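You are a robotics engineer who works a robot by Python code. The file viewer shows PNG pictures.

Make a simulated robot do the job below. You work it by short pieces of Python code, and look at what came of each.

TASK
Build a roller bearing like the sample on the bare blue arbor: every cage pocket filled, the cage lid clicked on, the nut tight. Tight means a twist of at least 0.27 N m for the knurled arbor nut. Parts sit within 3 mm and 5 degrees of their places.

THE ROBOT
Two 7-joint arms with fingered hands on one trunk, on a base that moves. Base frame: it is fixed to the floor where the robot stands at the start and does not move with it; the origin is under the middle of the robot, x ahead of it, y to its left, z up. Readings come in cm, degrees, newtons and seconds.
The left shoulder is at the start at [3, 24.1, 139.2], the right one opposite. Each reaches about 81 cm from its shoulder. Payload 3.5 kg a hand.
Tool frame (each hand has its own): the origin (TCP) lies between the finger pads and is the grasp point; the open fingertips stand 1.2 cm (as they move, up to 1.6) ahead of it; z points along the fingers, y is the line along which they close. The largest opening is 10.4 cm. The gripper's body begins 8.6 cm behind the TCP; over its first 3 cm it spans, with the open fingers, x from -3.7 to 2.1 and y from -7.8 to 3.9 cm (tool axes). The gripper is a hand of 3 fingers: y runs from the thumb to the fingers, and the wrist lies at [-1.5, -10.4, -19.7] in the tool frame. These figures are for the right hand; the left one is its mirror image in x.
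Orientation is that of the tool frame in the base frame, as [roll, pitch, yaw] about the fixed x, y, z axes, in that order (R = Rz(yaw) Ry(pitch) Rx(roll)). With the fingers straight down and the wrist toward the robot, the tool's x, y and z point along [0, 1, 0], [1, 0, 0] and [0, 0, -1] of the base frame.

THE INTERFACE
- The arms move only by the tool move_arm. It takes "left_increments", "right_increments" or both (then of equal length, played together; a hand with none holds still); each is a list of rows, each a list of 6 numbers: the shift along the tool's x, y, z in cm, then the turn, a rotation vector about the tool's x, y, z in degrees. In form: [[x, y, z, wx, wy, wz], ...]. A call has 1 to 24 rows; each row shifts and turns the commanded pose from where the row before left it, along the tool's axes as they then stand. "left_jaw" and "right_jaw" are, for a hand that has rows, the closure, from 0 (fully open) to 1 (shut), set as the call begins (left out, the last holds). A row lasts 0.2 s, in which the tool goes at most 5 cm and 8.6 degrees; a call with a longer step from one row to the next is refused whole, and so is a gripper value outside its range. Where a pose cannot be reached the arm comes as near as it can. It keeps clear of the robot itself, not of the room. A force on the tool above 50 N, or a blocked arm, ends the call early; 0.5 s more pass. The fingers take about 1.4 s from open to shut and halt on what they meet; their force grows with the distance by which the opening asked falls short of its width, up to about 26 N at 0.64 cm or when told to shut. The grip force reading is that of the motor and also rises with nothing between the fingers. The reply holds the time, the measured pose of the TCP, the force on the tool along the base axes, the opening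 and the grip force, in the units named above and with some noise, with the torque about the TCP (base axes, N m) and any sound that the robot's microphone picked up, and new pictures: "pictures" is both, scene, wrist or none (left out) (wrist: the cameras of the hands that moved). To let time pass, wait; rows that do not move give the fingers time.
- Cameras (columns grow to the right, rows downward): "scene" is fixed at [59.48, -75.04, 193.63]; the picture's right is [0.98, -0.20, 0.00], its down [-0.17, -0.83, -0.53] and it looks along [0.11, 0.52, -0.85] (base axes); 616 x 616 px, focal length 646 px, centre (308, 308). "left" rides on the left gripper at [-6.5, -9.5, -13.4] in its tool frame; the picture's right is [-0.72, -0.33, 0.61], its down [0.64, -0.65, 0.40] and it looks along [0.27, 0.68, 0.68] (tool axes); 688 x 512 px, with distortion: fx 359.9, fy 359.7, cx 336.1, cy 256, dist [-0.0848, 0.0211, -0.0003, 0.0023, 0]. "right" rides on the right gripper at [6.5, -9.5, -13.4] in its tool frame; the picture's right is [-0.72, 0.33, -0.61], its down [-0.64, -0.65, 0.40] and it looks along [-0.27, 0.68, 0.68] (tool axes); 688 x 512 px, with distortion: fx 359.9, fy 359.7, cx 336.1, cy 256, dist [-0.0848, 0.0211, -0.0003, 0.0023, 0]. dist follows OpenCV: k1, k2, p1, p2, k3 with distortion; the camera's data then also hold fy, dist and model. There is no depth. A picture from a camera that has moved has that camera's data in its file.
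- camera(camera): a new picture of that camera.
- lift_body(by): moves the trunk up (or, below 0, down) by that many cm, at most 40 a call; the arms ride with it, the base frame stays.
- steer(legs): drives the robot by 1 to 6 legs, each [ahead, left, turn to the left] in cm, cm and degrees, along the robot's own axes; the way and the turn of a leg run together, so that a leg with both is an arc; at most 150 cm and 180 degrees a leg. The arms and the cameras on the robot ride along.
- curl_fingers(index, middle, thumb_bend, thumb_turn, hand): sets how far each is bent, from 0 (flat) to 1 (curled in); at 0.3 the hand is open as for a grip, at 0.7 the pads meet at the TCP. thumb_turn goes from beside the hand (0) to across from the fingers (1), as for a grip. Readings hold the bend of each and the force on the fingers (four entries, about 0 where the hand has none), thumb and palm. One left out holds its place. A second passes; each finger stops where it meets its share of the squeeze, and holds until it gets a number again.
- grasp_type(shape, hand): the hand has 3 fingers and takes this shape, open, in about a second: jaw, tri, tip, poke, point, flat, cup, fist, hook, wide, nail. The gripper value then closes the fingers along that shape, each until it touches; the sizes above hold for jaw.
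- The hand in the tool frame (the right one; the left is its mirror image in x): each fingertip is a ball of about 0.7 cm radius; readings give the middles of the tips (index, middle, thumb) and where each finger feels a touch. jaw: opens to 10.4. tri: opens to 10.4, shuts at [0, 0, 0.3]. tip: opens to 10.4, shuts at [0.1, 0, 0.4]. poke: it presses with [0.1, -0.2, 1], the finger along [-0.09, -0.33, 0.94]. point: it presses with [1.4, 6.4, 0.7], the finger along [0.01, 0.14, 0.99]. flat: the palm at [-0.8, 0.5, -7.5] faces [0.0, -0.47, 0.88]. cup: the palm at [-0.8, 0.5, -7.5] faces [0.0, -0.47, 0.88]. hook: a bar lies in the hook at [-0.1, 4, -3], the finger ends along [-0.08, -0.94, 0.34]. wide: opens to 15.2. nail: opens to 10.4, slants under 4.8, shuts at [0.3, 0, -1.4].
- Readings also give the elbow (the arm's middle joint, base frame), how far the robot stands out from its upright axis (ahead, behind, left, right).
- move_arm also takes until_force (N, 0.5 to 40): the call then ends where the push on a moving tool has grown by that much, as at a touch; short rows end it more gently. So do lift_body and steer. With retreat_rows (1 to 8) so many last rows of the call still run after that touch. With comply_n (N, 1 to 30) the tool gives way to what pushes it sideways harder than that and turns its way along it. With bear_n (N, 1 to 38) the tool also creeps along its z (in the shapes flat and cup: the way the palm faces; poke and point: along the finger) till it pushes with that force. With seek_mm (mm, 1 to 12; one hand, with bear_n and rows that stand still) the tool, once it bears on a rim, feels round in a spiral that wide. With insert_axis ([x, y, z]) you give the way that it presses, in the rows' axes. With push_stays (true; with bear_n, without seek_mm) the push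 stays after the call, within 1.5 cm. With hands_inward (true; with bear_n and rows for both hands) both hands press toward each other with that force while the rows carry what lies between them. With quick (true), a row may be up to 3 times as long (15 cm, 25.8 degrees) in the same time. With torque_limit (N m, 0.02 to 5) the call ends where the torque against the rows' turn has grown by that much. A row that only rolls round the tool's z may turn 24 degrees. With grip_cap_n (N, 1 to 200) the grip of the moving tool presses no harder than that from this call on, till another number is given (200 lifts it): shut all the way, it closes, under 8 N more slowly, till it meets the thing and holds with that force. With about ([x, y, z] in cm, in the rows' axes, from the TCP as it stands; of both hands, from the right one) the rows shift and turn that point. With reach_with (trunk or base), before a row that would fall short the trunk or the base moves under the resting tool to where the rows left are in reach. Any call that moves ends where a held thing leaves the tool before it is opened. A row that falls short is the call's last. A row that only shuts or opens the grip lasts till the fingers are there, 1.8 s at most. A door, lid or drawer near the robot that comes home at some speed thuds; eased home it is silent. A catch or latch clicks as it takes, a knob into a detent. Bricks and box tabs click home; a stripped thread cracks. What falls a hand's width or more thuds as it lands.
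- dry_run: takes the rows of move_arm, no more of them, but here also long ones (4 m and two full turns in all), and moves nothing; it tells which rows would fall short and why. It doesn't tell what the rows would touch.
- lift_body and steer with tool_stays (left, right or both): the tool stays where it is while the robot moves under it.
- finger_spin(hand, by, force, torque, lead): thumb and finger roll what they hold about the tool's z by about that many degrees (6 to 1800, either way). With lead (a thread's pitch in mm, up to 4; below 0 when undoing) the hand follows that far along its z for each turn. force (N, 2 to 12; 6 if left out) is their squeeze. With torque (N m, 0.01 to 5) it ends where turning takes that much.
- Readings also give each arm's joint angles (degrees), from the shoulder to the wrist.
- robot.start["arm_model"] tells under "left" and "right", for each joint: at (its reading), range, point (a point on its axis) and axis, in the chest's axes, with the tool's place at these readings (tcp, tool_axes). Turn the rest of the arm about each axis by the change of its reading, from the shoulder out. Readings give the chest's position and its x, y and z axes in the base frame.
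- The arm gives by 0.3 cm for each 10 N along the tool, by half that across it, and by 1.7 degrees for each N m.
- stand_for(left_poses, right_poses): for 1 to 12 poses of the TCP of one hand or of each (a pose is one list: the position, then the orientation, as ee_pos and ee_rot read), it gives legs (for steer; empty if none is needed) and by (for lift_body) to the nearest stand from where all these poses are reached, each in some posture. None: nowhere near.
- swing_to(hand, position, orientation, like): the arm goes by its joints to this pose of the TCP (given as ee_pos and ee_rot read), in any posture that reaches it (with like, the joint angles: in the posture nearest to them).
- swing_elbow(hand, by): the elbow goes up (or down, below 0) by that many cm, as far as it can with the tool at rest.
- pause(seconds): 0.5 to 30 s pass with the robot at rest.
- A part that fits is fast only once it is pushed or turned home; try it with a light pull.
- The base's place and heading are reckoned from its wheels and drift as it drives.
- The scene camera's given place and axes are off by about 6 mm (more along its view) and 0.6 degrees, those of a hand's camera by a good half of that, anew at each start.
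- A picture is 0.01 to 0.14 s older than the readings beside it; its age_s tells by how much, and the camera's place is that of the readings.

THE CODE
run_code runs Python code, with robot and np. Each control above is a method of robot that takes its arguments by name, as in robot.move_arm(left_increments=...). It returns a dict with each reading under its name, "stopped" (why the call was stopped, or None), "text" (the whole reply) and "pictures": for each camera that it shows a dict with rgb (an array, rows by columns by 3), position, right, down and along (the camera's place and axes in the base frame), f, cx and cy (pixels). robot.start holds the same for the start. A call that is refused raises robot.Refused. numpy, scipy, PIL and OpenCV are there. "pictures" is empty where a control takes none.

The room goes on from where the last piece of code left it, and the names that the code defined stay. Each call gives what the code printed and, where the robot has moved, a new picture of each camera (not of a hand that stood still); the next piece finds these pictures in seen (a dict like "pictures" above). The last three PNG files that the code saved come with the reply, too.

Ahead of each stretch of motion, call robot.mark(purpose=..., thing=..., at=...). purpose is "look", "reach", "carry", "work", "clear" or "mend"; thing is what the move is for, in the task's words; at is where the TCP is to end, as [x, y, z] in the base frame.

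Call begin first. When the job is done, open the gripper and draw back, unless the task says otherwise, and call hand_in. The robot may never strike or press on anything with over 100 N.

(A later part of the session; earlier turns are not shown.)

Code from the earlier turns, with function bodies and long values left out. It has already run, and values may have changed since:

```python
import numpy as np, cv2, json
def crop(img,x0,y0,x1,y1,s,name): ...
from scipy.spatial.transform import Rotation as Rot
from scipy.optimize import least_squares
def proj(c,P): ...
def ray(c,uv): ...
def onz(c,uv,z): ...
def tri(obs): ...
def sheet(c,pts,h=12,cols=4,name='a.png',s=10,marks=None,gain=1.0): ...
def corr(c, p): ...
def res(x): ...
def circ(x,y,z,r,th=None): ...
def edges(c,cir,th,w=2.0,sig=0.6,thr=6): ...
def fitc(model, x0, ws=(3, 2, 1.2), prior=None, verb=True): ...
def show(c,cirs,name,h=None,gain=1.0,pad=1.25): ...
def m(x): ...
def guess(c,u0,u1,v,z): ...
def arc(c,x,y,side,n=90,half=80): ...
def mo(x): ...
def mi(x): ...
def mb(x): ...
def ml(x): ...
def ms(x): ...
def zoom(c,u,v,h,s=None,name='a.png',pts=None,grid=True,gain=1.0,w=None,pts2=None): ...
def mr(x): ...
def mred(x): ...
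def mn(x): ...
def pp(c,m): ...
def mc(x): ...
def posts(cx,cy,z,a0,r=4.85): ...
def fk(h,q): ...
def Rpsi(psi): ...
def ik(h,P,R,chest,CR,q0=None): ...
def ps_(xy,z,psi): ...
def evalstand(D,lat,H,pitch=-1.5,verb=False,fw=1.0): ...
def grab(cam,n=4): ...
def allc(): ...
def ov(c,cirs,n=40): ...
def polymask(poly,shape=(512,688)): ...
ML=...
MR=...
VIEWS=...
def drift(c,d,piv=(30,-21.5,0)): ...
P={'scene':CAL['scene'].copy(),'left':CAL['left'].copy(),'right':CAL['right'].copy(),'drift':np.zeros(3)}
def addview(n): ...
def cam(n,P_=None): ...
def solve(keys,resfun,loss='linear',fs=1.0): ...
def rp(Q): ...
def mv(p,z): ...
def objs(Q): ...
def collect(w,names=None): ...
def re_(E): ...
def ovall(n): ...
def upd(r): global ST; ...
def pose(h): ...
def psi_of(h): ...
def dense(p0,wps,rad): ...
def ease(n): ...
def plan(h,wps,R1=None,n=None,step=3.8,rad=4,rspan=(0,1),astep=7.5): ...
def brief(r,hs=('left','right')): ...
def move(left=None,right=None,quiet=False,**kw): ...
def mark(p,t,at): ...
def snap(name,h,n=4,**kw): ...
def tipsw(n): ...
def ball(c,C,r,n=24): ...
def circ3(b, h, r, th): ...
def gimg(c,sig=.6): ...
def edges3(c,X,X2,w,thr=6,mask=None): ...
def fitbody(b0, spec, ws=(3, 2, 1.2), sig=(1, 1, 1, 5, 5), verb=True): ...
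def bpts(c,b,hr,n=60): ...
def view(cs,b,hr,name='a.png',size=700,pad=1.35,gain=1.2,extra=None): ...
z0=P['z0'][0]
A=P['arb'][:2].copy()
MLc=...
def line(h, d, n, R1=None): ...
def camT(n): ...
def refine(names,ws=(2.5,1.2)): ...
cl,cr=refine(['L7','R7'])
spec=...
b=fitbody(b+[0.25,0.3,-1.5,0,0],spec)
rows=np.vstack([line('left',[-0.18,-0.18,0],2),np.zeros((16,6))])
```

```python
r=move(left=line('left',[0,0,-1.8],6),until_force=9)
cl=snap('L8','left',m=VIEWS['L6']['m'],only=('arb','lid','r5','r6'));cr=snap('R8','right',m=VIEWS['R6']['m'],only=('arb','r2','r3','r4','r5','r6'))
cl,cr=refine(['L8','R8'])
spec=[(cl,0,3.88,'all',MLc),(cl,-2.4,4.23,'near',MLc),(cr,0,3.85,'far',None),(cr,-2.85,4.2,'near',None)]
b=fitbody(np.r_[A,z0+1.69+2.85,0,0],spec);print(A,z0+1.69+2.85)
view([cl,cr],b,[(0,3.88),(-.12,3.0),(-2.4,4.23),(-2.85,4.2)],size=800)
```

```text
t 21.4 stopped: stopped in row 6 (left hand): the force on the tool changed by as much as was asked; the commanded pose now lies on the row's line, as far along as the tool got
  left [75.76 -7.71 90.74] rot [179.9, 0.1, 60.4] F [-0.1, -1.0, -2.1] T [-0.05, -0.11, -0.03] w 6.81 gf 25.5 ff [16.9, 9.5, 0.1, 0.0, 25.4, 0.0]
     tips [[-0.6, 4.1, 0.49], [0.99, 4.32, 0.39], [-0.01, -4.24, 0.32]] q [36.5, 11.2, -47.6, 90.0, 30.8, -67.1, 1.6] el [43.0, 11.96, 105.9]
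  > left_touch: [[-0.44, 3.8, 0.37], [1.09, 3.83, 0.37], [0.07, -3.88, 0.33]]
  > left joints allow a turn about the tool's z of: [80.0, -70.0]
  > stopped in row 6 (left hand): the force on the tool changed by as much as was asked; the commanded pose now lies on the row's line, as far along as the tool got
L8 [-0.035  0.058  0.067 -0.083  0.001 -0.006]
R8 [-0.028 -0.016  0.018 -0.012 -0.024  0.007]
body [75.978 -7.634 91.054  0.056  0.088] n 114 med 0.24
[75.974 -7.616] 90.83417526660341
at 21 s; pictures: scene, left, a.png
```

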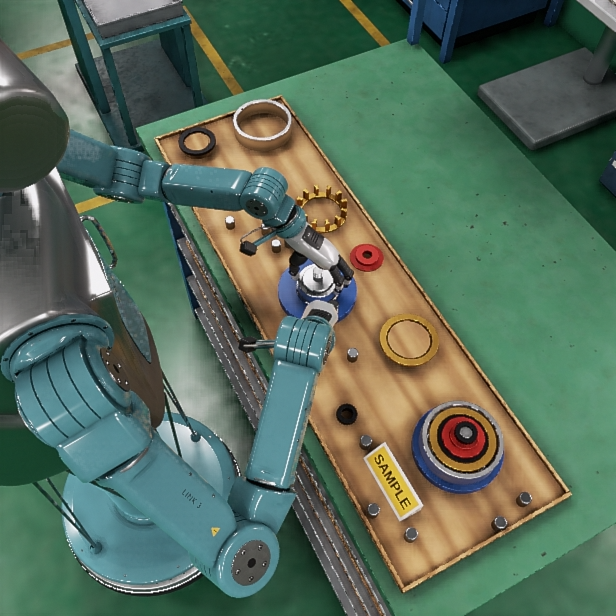

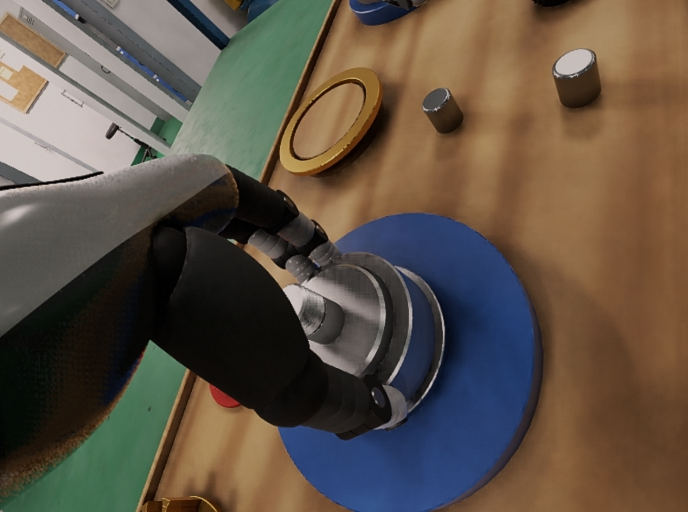

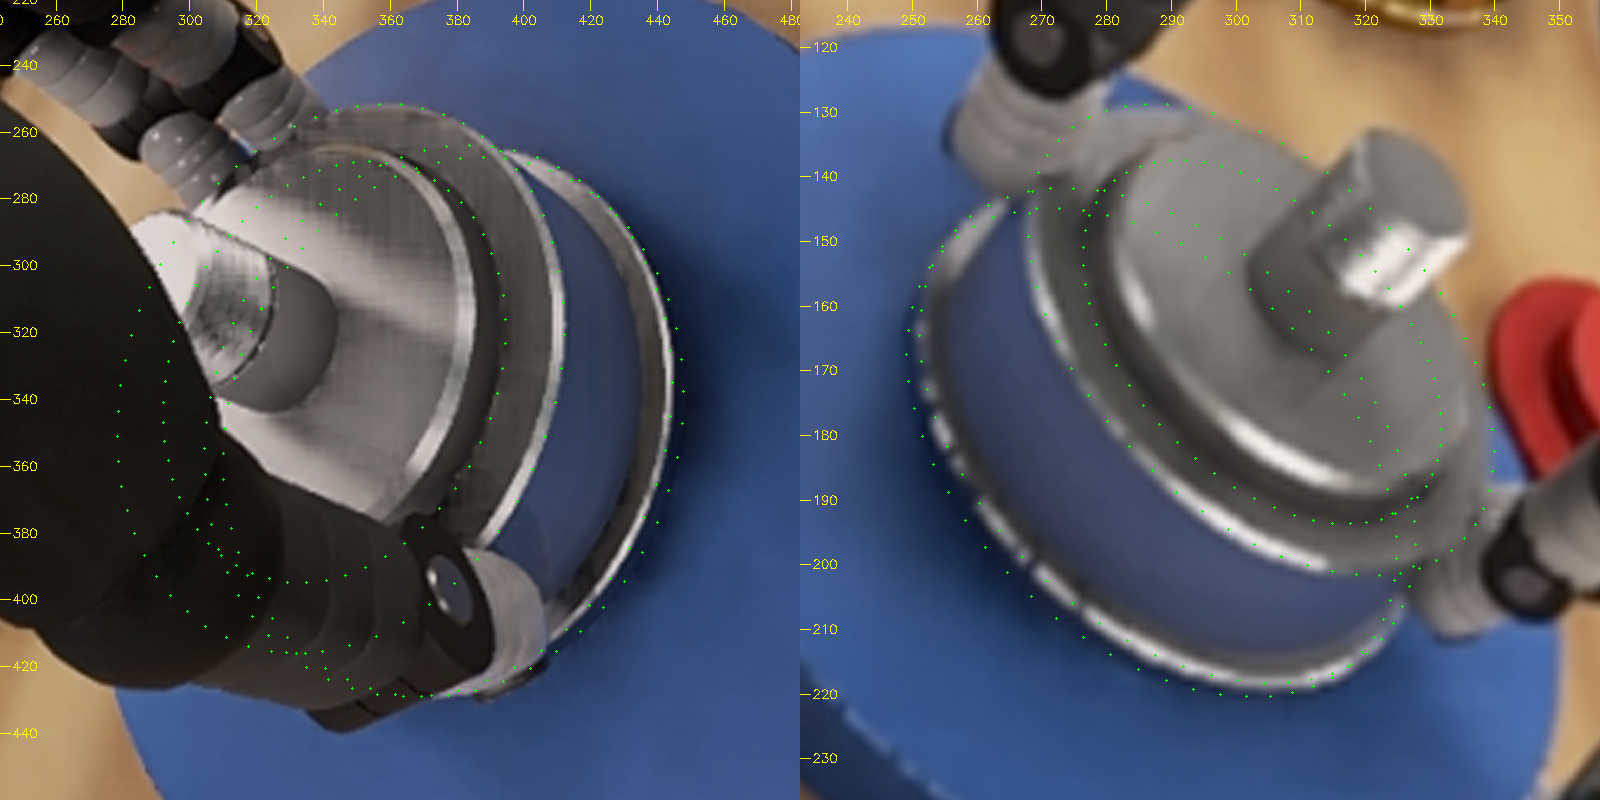

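```python
c=cam('L3')
cor=[(601.8,169.7),(610.3,160.5),(621.5,179.7),(635.3,165.8),(515.7,202.8),(527.2,202.8),(508.7,220),(526.5,221),(623.8,124.3),(623.5,133.8),(652,118.2),(651.2,133.8)]
for z in (88.5,88.8,89.1):
    X=onz(c,cor,z);d=X[:,:2]-P['cag'][:2];print(z,np.hypot(*d.T).round(2),np.degrees(np.arctan2(d[:,1],d[:,0])).round(1))
def post_outline(g,n=5):
    # g: rin,rout,pitch,pocket radius ; post centred on angle 0 ; returns segments of points (x,y)
    rin,rout,rp_,rq=g
    def hw(r): return np.radians(15)-np.arccos(np.clip((r*r+rp_**2-rq**2)/(2*r*rp_),-1,1))
    rr=np.linspace(rin,rout,n+2)[1:-1];t=np.linspace(-1,1,5)[1:-1]
    pol=lambda r,a: np.stack([r*np.cos(a),r*np.sin(a)],1)
    pts=[pol(rr,hw(rr)),pol(rr,-hw(rr)),pol(np.full(3,rin),t*hw(rin)),pol(np.full(3,rout),t*hw(rout))]
    e=1e-3
    pt2=[pol(rr+e,hw(rr+e)),pol(rr+e,-hw(rr+e)),pol(np.full(3,rin),t*hw(rin)+e),pol(np.full(3,rout),t*hw(rout)+e)]
    return np.vstack(pts),np.vstack(pt2)
def cage_pts(x,g,ks=range(12)):
    a,b_=post_outline(g);o1=[];o2=[]
    for k in ks:
        t=np.radians(x[3]+30*k);M=np.array([[np.cos(t),np.sin(t)],[-np.sin(t),np.cos(t)]])
        o1.append(a@M+x[:2]);o2.append(b_@M+x[:2])
    o1=np.vstack(o1);o2=np.vstack(o2);z=np.full((len(o1),1),x[2])
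    return np.hstack([o1,z]),np.hstack([o2,z])
def fitcage(cs,x0,g0,free_g=False,ws=(3,2,1.2),sig=(1,1,1,5),masks=None,verb=True):
    v0=np.r_[x0,g0];v=v0.copy();sg=np.r_[sig,[.3,.3,.02,.2] if free_g else [1e-3]*4]
    for w in ws:
        X,X2=cage_pts(v[:4],v[4:]);E=[edges3(c,X,X2,w,thr=8,mask=None if masks is None else masks[i]) for i,c in enumerate(cs)]
        def F(v):
            X,_=cage_pts(v[:4],v[4:]);r=np.concatenate([np.sum((proj(c,X)-q)*n,1)[ok] for c,(ok,q,n) in zip(cs,E)])
            return np.r_[np.sign(r)*0.5*np.sqrt(np.log1p((r/0.5)**2))/0.8,(v-v0)/sg]
        f=least_squares(F,v,x_scale=sg);v=f.x
    if verb: print('cage',v,'n',len(f.fun),'med',np.median(np.abs(f.fun[:-8])).round(2))
    return v[:4],v[4:]
xc,G=fitcage([cam('L2'),cam('L3'),cam('L4')],np.r_[P['cag'][:2],88.85,1.0],[4.35,5.38,4.88,1.02],True,ws=(4,3,2,1.2))
zoom(c,552,155,95,w=115,s=6,name='a.png',gain=1.5,pts=proj(c,cage_pts(xc,G)[0]))
```

```text
88.5 [3.84 3.92 4.97 5.1  3.84 3.79 4.98 4.96 4.24 4.17 5.44 5.34] [-176.9 -167.5 -178.7 -168.   111.3  120.9  111.6  122.9 -134.5 -143.1 -135.7 -146.3]
88.8 [3.98 4.03 5.1  5.2  4.   3.96 5.12 5.12 4.22 4.18 5.4  5.34] [-179.3 -170.3  179.5 -170.1  113.3  122.3  113.1  124.  -137.9 -146.5 -138.4 -148.9]
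89.1 [4.13 4.15 5.23 5.3  4.16 4.14 5.27 5.28 4.21 4.21 5.38 5.36] [ 178.6 -172.8  177.9 -172.2  115.1  123.6  114.6  124.9 -141.4 -149.8 -141.1 -151.5]
cage [80.827 12.617 89.131  1.219  4.344  5.319  4.881  1.254] n 308 med 0.46
at 21 s; pictures: a.png
```

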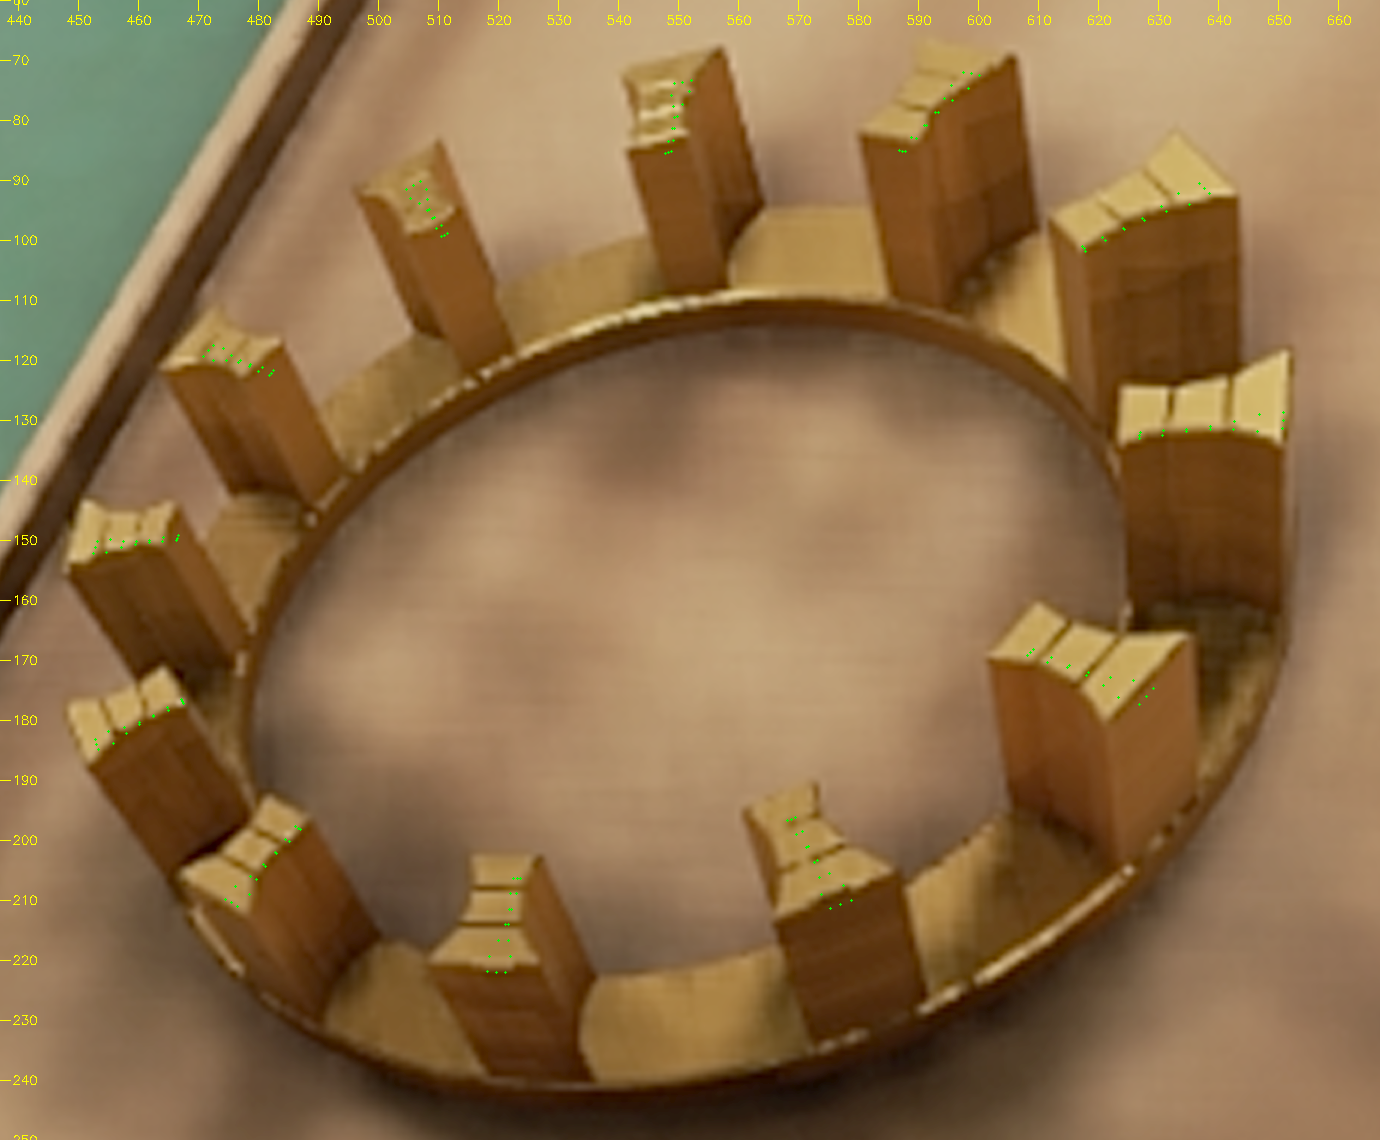

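```python
xc,G=fitcage([cam('L2'),cam('L3'),cam('L4')],np.r_[P['cag'][:2],89.28,1.3],[4.23,5.37,4.88,1.02],True,ws=(2,1.5,1.2,1))
zoom(c,552,155,95,w=115,s=6,name='a.png',gain=1.5,pts=proj(c,cage_pts(xc,G)[0]))
c4=cam('L4');zoom(c4,540,100,100,w=135,s=5,name='b.png',gain=1.5,pts=proj(c4,cage_pts(xc,G)[0]),pts2=np.vstack([proj(c4,circ(*xc[:2],z0+h,r_)) for h,r_ in ((0,5.4),(0.5,4.25))]))
```

```text
cage [80.999 12.549 89.248  1.394  4.313  5.445  4.881  1.038] n 495 med 0.33
at 21 s; pictures: a.png, b.png
```

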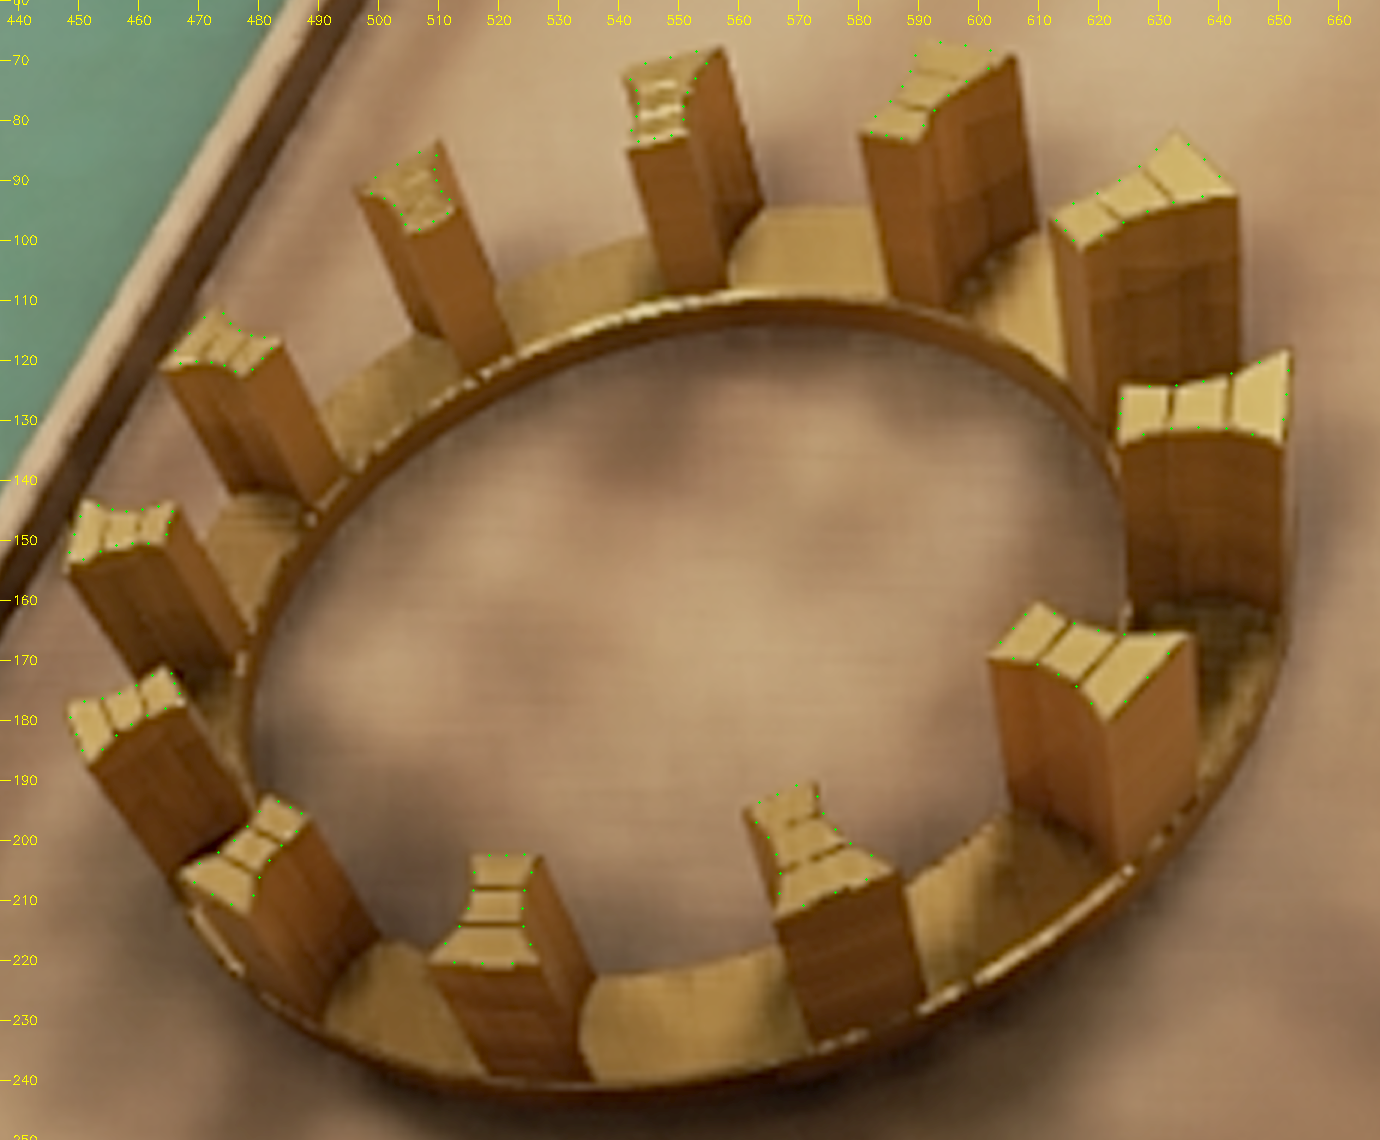

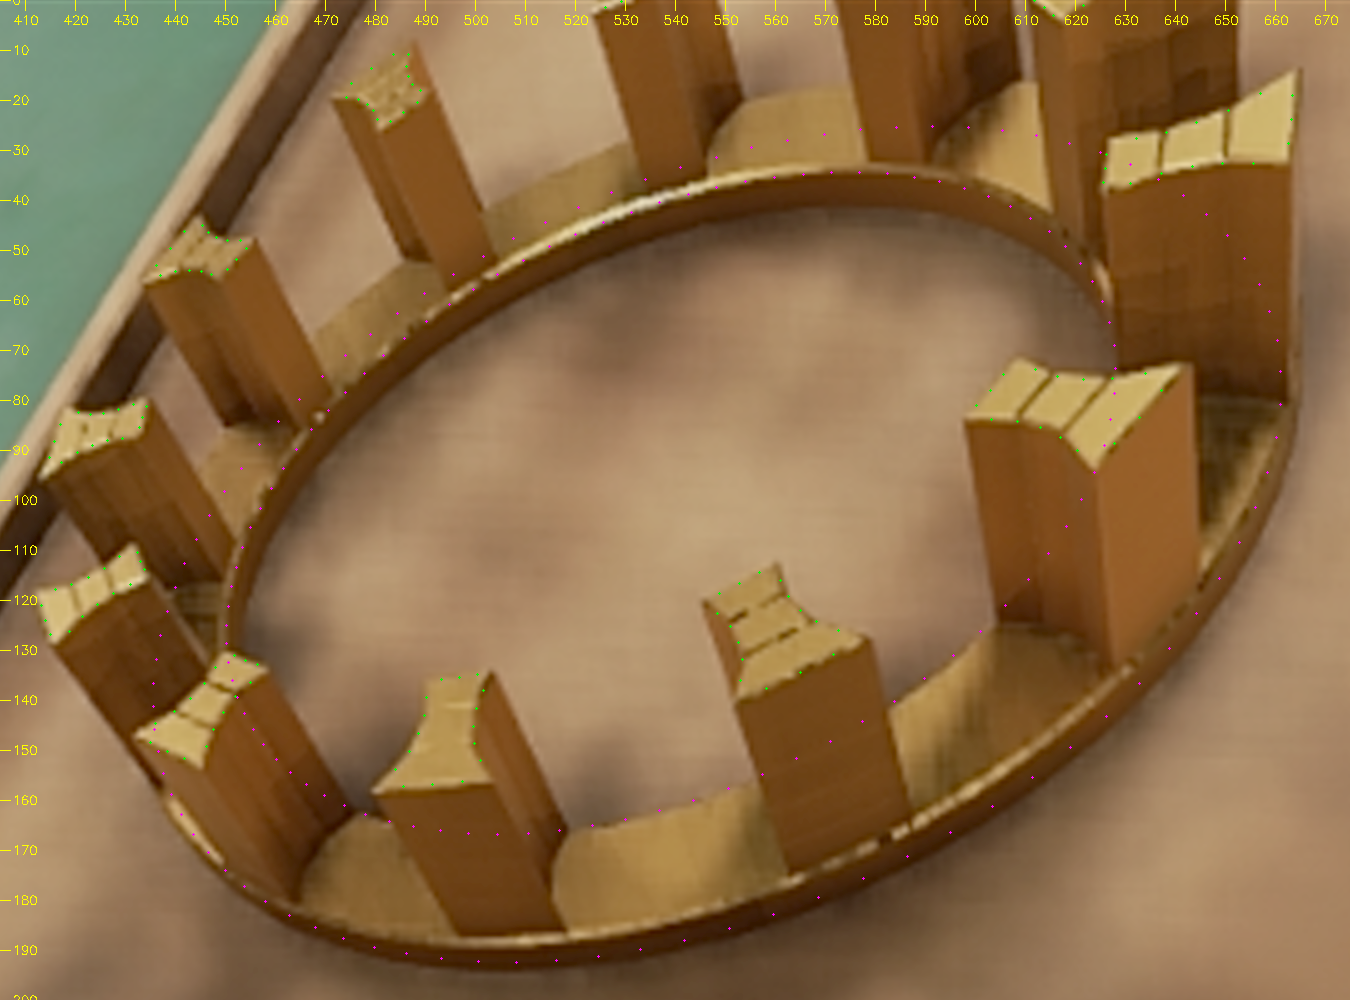

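```python
p,R=pose('left')
mark('clear','inner ring',p+[0,0,7])
r=upd(robot.grasp_type(shape='wide',hand='left'));brief(r,['left'])
psi=xc[3]-30;Rg=Rpsi(psi)
tg=np.r_[xc[:2],92.5]-Rg[:,0]*0.2
p,R=pose('left')
rows=plan('left',[p+[0,0,7],tg+[0,0,5],tg],Rg,rad=5,rspan=(.2,.8))
mark('reach','cage',tg-[0,0,4])
r=move(left=rows,left_jaw=0.14)
cl=snap('L9','left',m=ML);cr=snap('R9','right',m=MR,only=('arb','r2','r3','r4','r5','r6'))
zoom(cl,344,256,256,w=344,s=2,name='a.png',pts=proj(cl,cage_pts(xc,G)[0]),pts2=np.vstack([ball(cl,C,.7) for C in tipsw('L9')]),gain=1.2)
```

```text
t 22.3 stopped: None
  left [75.78 -7.67 90.69] rot [180.0, 0.1, 60.4] F [0.0, -0.4, -0.4] T [0.01, 0.01, 0.01] w 14.58 gf 0.2 ff [0.0, 0.0, 0.0, 0.0, 0.0, 0.1]
     tips [[-0.59, 7.92, -1.24], [1.13, 8.09, -1.22], [-0.14, -8.04, -1.07]] q [36.5, 11.2, -47.6, 89.8, 30.8, -67.1, 1.6] el [43.0, 11.96, 105.9]
t 25.8 stopped: None
  left [81.03 12.37 92.4 ] rot [-179.8, -0.4, 61.4] F [-0.6, -0.5, 0.5] T [0.03, -0.02, 0.01] w 13.19 gf 0.2 ff [0.1, 0.0, 0.0, 0.0, 0.0, 0.1]
     tips [[-0.55, 7.26, -0.72], [1.14, 7.29, -0.51], [-0.05, -7.28, -0.53]] q [46.9, 21.7, -34.6, 67.8, 54.3, -64.0, -28.2] el [44.49, 18.05, 111.07]
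  > left joints allow a turn about the tool's z of: [40.0, -130.0]
at 26 s; pictures: scene, left, a.png
```

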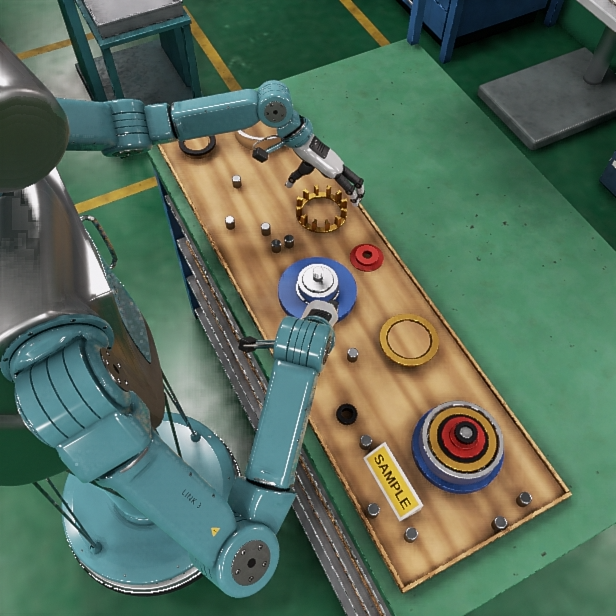

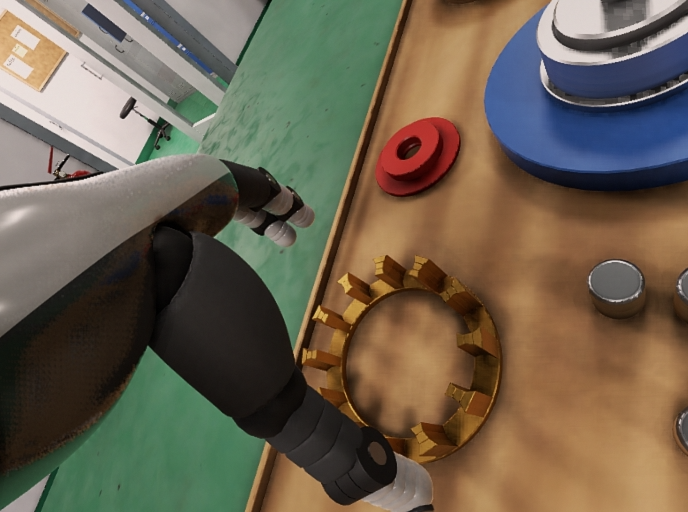

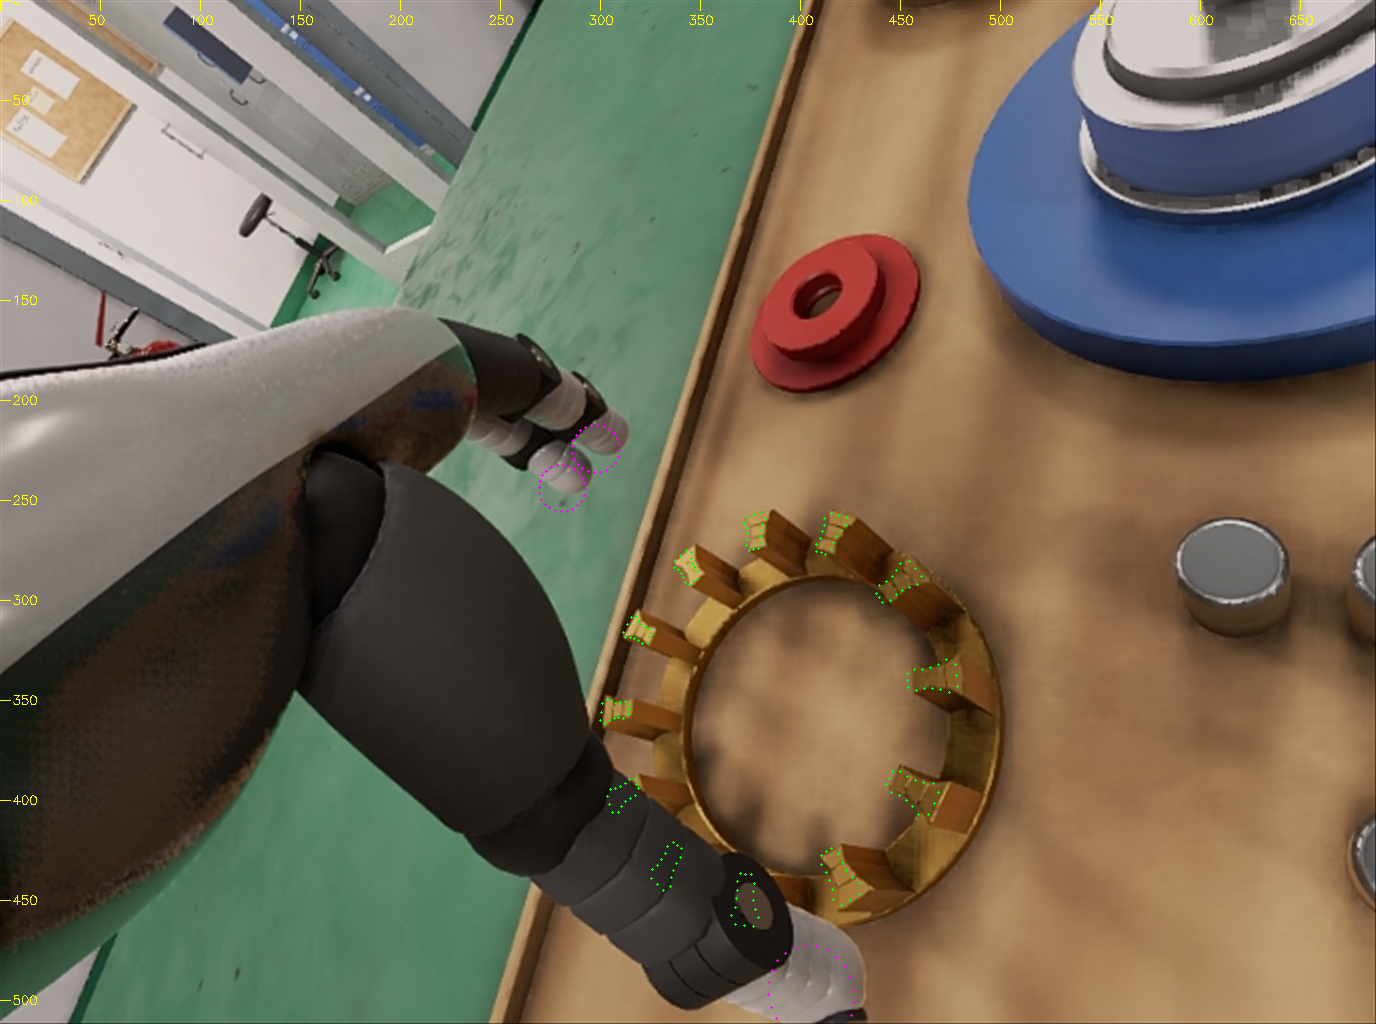

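```python
MLw=polymask([(0,185),(200,148),(260,165),(318,205),(300,250),(250,245),(290,340),(320,385),(375,425),(435,470),(440,512),(0,512)])
VIEWS['L9']['m']=MLw;VIEWS['L9']['only']=('arb','red','r4','r3')
x9,_=fitcage([cl],xc,G,sig=(1,1,.01,5),masks=[MLw],ws=(3,2,1.2))
p,R=pose('left');Rg=Rpsi(x9[3]-30)
tg=np.r_[x9[:2],88.5]-Rg[:,0]*0.17
print(tg,p)
r=move(left=plan('left',[tg],Rg,step=1.6))
p,R=pose('left');print('cage in tool',R.T@(x9[:3]-p))
```

```text
cage [80.905 12.46  89.246  1.274  4.313  5.445  4.881  1.038] n 147 med 0.26
[80.823 12.311 88.5  ] [81.03 12.37 92.4 ]
t 27.1 stopped: None
  left [80.91 12.21 88.59] rot [-180.0, 0.3, 61.4] F [0.3, 0.4, -0.6] T [-0.01, 0.0, -0.01] w 13.19 gf 0.1 ff [0.0, 0.0, 0.1, 0.1, 0.0, 0.0]
     tips [[-0.55, 7.26, -0.72], [1.14, 7.29, -0.51], [-0.05, -7.28, -0.53]] q [45.3, 19.8, -34.7, 61.7, 55.2, -59.1, -32.9] el [44.8, 17.12, 110.0]
  > left joints allow a turn about the tool's z of: [30.0, -120.0]
cage in tool [ 0.213 -0.124 -0.657]
at 27 s; pictures: scene, left
```

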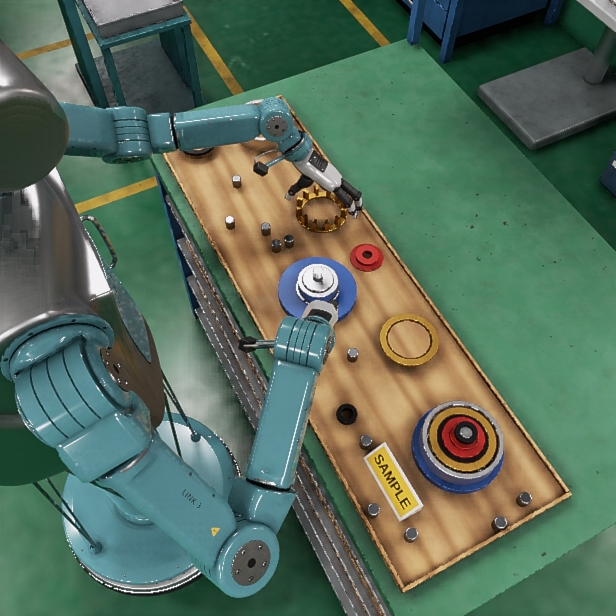

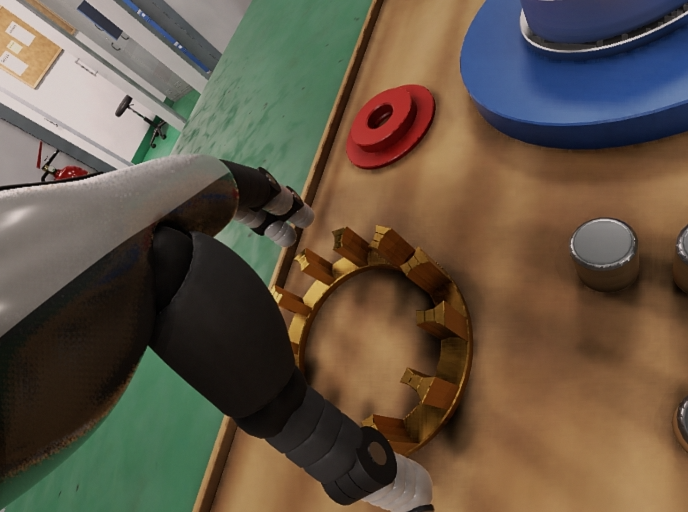

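```python
r=move(left=np.zeros((1,6)),left_jaw=1.0,grip_cap_n=16)
MLg=polymask([(0,185),(200,148),(260,165),(328,225),(310,265),(255,250),(300,330),(330,370),(375,400),(425,440),(430,490),(0,512)])
cl=snap('L10','left',m=MLg,only=('arb','red','r4'))
x10,_=fitcage([cl],x9,G,sig=(1,1,.01,5),masks=[MLg],ws=(4,2,1.2))
p,R=pose('left');print('cage in tool',R.T@(x10[:3]-p))
zoom(cl,360,340,150,name='a.png',pts=proj(cl,cage_pts(x10,G)[0]),pts2=np.vstack([ball(cl,C,.7) for C in tipsw('L10')]),gain=1.3)
```

```text
t 28.9 stopped: None
  left [80.94 12.2  88.62] rot [-180.0, 0.3, 61.4] F [-0.7, -0.2, 0.4] T [0.01, -0.01, -0.01] w 10.92 gf 0.0 ff [0.0, 0.3, 0.0, 0.1, 0.3, 0.0]
     tips [[-0.65, 4.84, 0.63], [1.06, 6.06, 0.4], [0.05, -6.31, -0.11]] q [45.3, 19.8, -34.7, 61.7, 55.2, -59.1, -32.9] el [44.8, 17.12, 110.0]
  > left_mean force: [0.12, -0.12, 0.06]
  > left_touch: [-, -, [0.09, -5.75, -0.18]]
  > right_mean force: [0.03, 0.0, -0.14]
  > left joints allow a turn about the tool's z of: [30.0, -120.0]
cage [80.922 12.539 89.249  1.486  4.313  5.445  4.881  1.038] n 88 med 0.42
cage in tool [ 0.286 -0.179 -0.631]
at 29 s; pictures: scene, left, a.png
```

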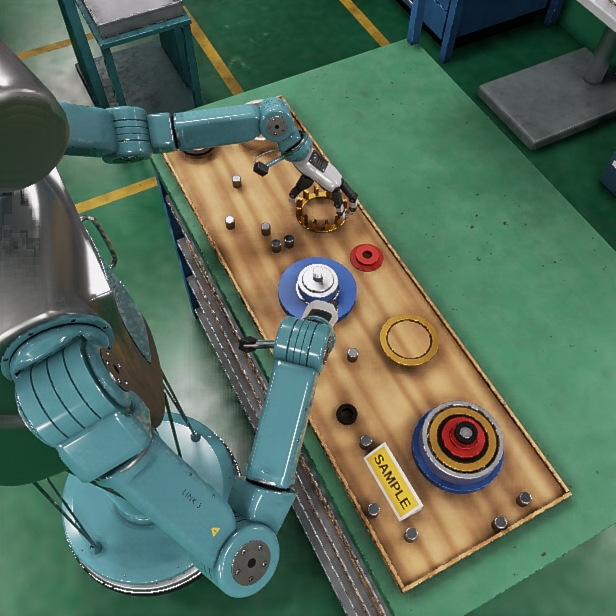

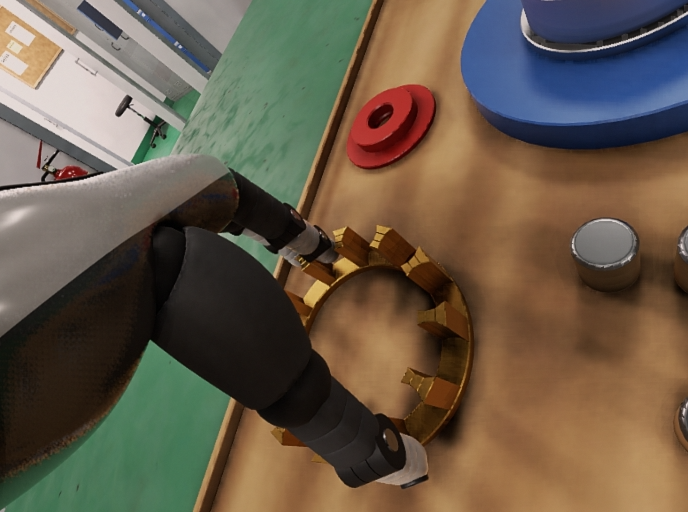

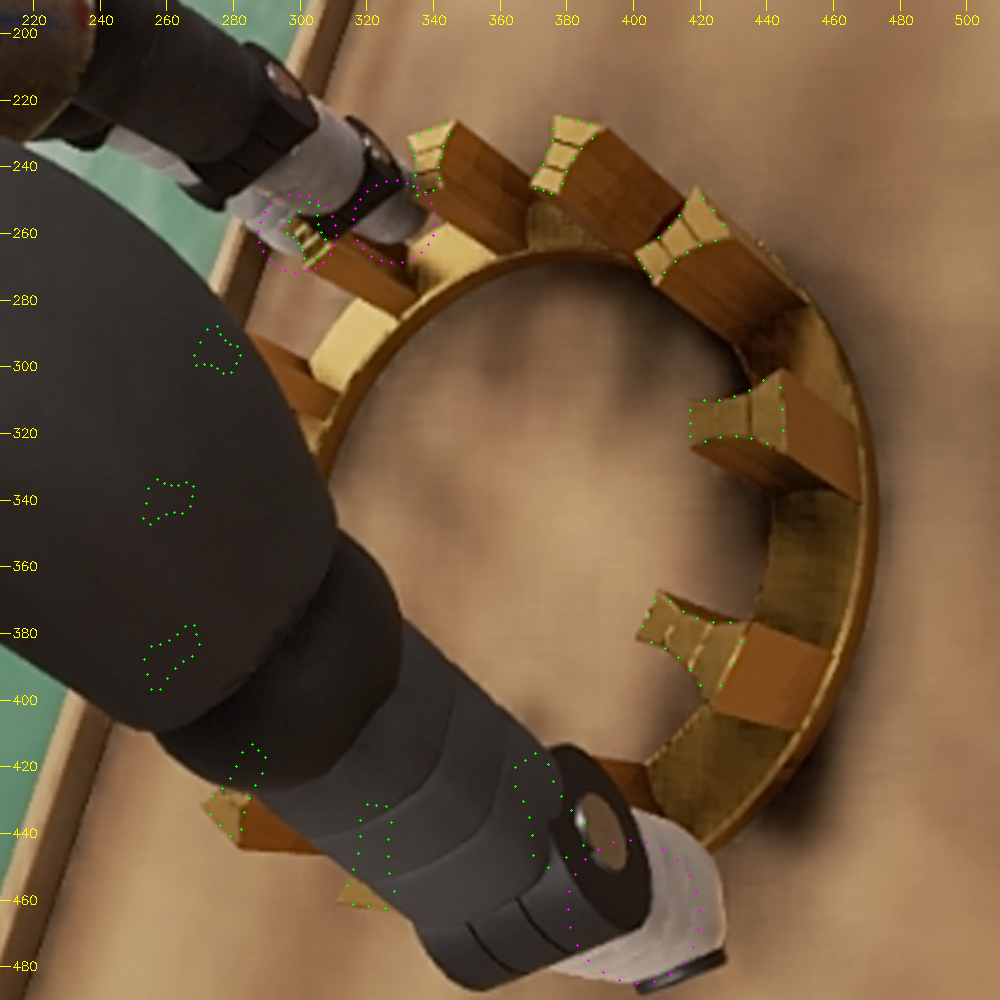

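```python
r=upd(robot.pause(seconds=1.0));brief(r,['left']);print(r['left_bend'])
cl=snap('L11','left',m=MLg,only=('arb','red','r4'))
x11,_=fitcage([cl],x10,G,sig=(1,1,.01,5),masks=[MLg],ws=(4,2,1.2))
p,R=pose('left');print('cage in tool',R.T@(x11[:3]-p))
zoom(cl,360,340,150,name='a.png',pts=proj(cl,cage_pts(x11,G)[0]),pts2=np.vstack([ball(cl,C,.7) for C in tipsw('L11')]),gain=1.3)
```

```text
t 29.9 stopped: None
  left [80.96 12.25 88.63] rot [179.9, 0.3, 61.3] F [2.2, -0.4, -0.7] T [-0.03, 0.01, 0.03] w 8.28 gf 15.7 ff [0.0, 1.1, 0.0, 0.0, 0.0, 0.1]
     tips [[-0.55, 3.75, 0.65], [1.1, 4.73, 0.38], [-0.06, -3.99, 0.37]] q [45.4, 19.8, -34.7, 61.6, 55.2, -59.1, -32.9] el [44.44, 17.57, 109.88]
  > left_mean force: [-0.15, -0.1, -0.07]
  > left_touch: [-, [1.14, 4.04, 0.39], -]
  > right_mean force: [0.1, -0.08, -0.13]
[0.44, 0.39, 0.39, 0.99]
cage [80.996 12.5   89.249  0.643  4.313  5.445  4.881  1.038] n 12 med 0.25
cage in tool [ 0.233 -0.087 -0.621]
at 31 s; pictures: scene, left, a.png
```

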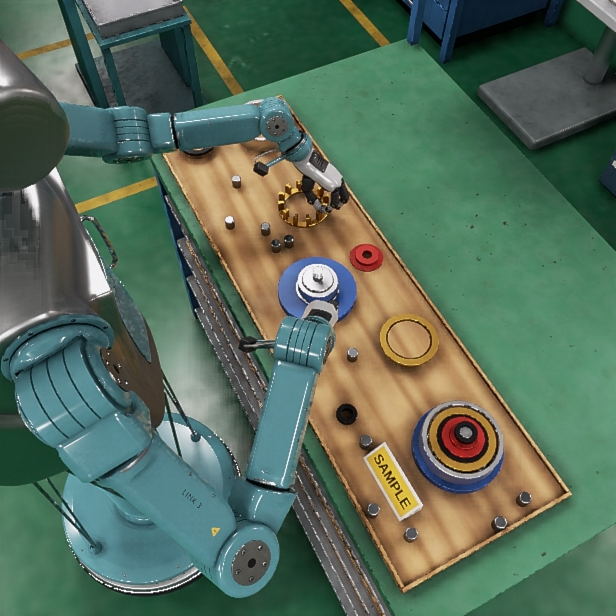

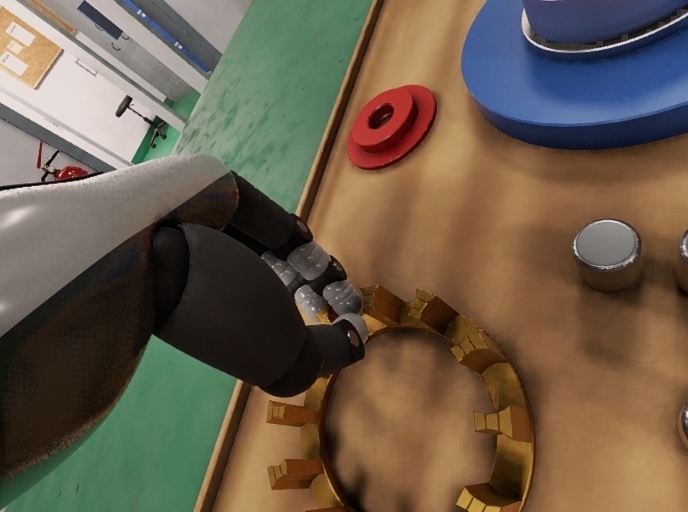

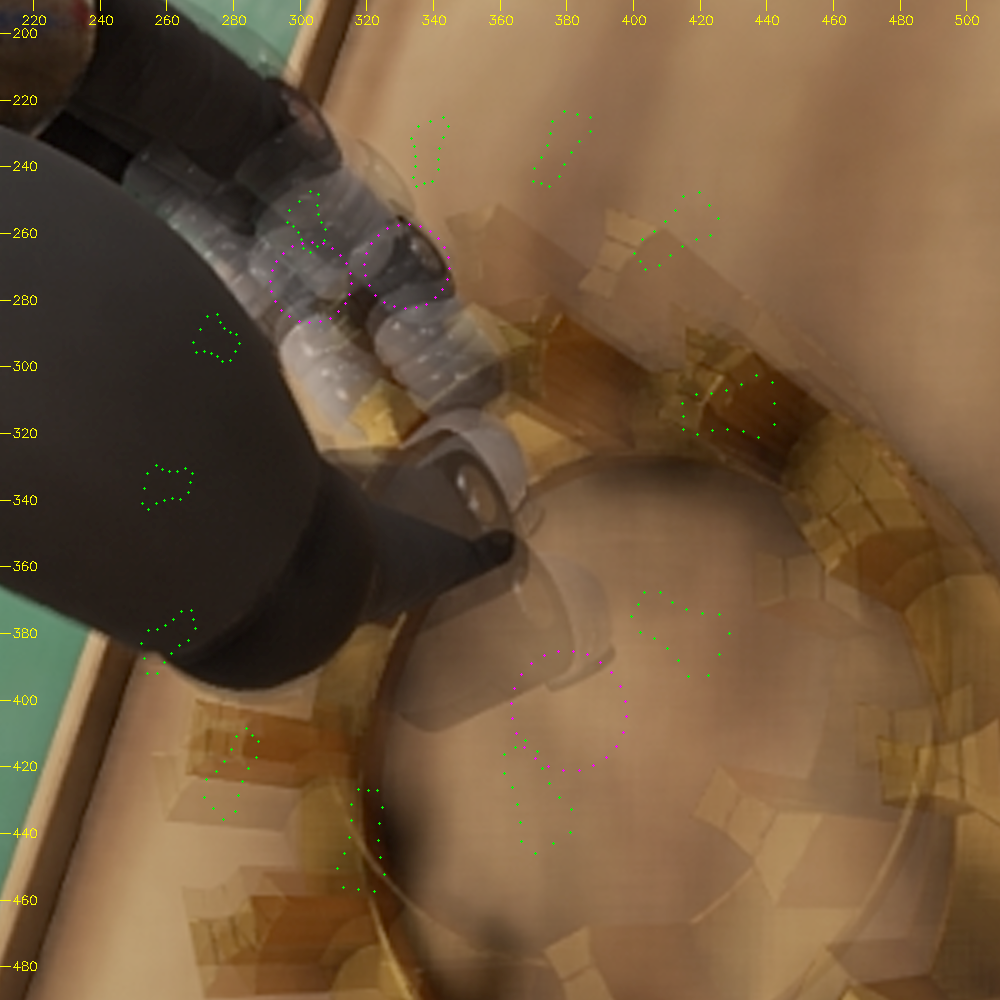

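```python
r=upd(robot.pause(seconds=0.5));brief(r,['left']);print(r['left_bend'])
MLs=polymask([(0,185),(200,148),(260,175),(345,255),(366,300),(370,345),(300,400),(240,385),(160,345),(60,480),(0,512)])
cl=snap('L11','left',m=MLs,only=('arb','red','r4'));cr=snap('R11','right',m=MR,only=('arb','r2','r3','r4','r5','r6'));S11=snap('S11','scene',2,only=())
zoom(cl,390,380,150,name='a.png',pts2=np.vstack([ball(cl,C,.7) for C in tipsw('L11')]),gain=1.3)
zoom(cr,290,80,70,name='b.png',pts2=np.vstack([ball(cr,C,.7) for C in tipsw('L11')]),gain=1.2)
zoom(S11,310,200,45,name='c.png',pts2=np.vstack([ball(S11,C,.7) for C in tipsw('L11')]),gain=1.2)
```

```text
t 31.4 stopped: None
  left [80.92 12.28 88.61] rot [-180.0, 0.3, 61.3] F [2.0, -0.1, 0.3] T [0.01, -0.01, 0.02] w 1.03 gf 7.0 ff [0.0, 0.9, 0.1, 0.0, 0.0, 0.0]
     tips [[-0.58, 0.4, 0.09], [1.16, 0.93, 0.29], [-0.09, -0.7, -0.01]] q [45.3, 19.8, -34.7, 61.7, 55.2, -59.1, -32.9] el [44.7, 17.16, 109.89]
  > left_mean force: [0.87, -0.92, -0.04]
  > left_touch: [-, [1.13, 0.29, 0.32], -]
  > right_mean force: [0.24, -0.3, -0.22]
[0.71, 0.7, 0.66, 1.0]
at 31 s; pictures: scene, left, a.png, b.png, c.png
```

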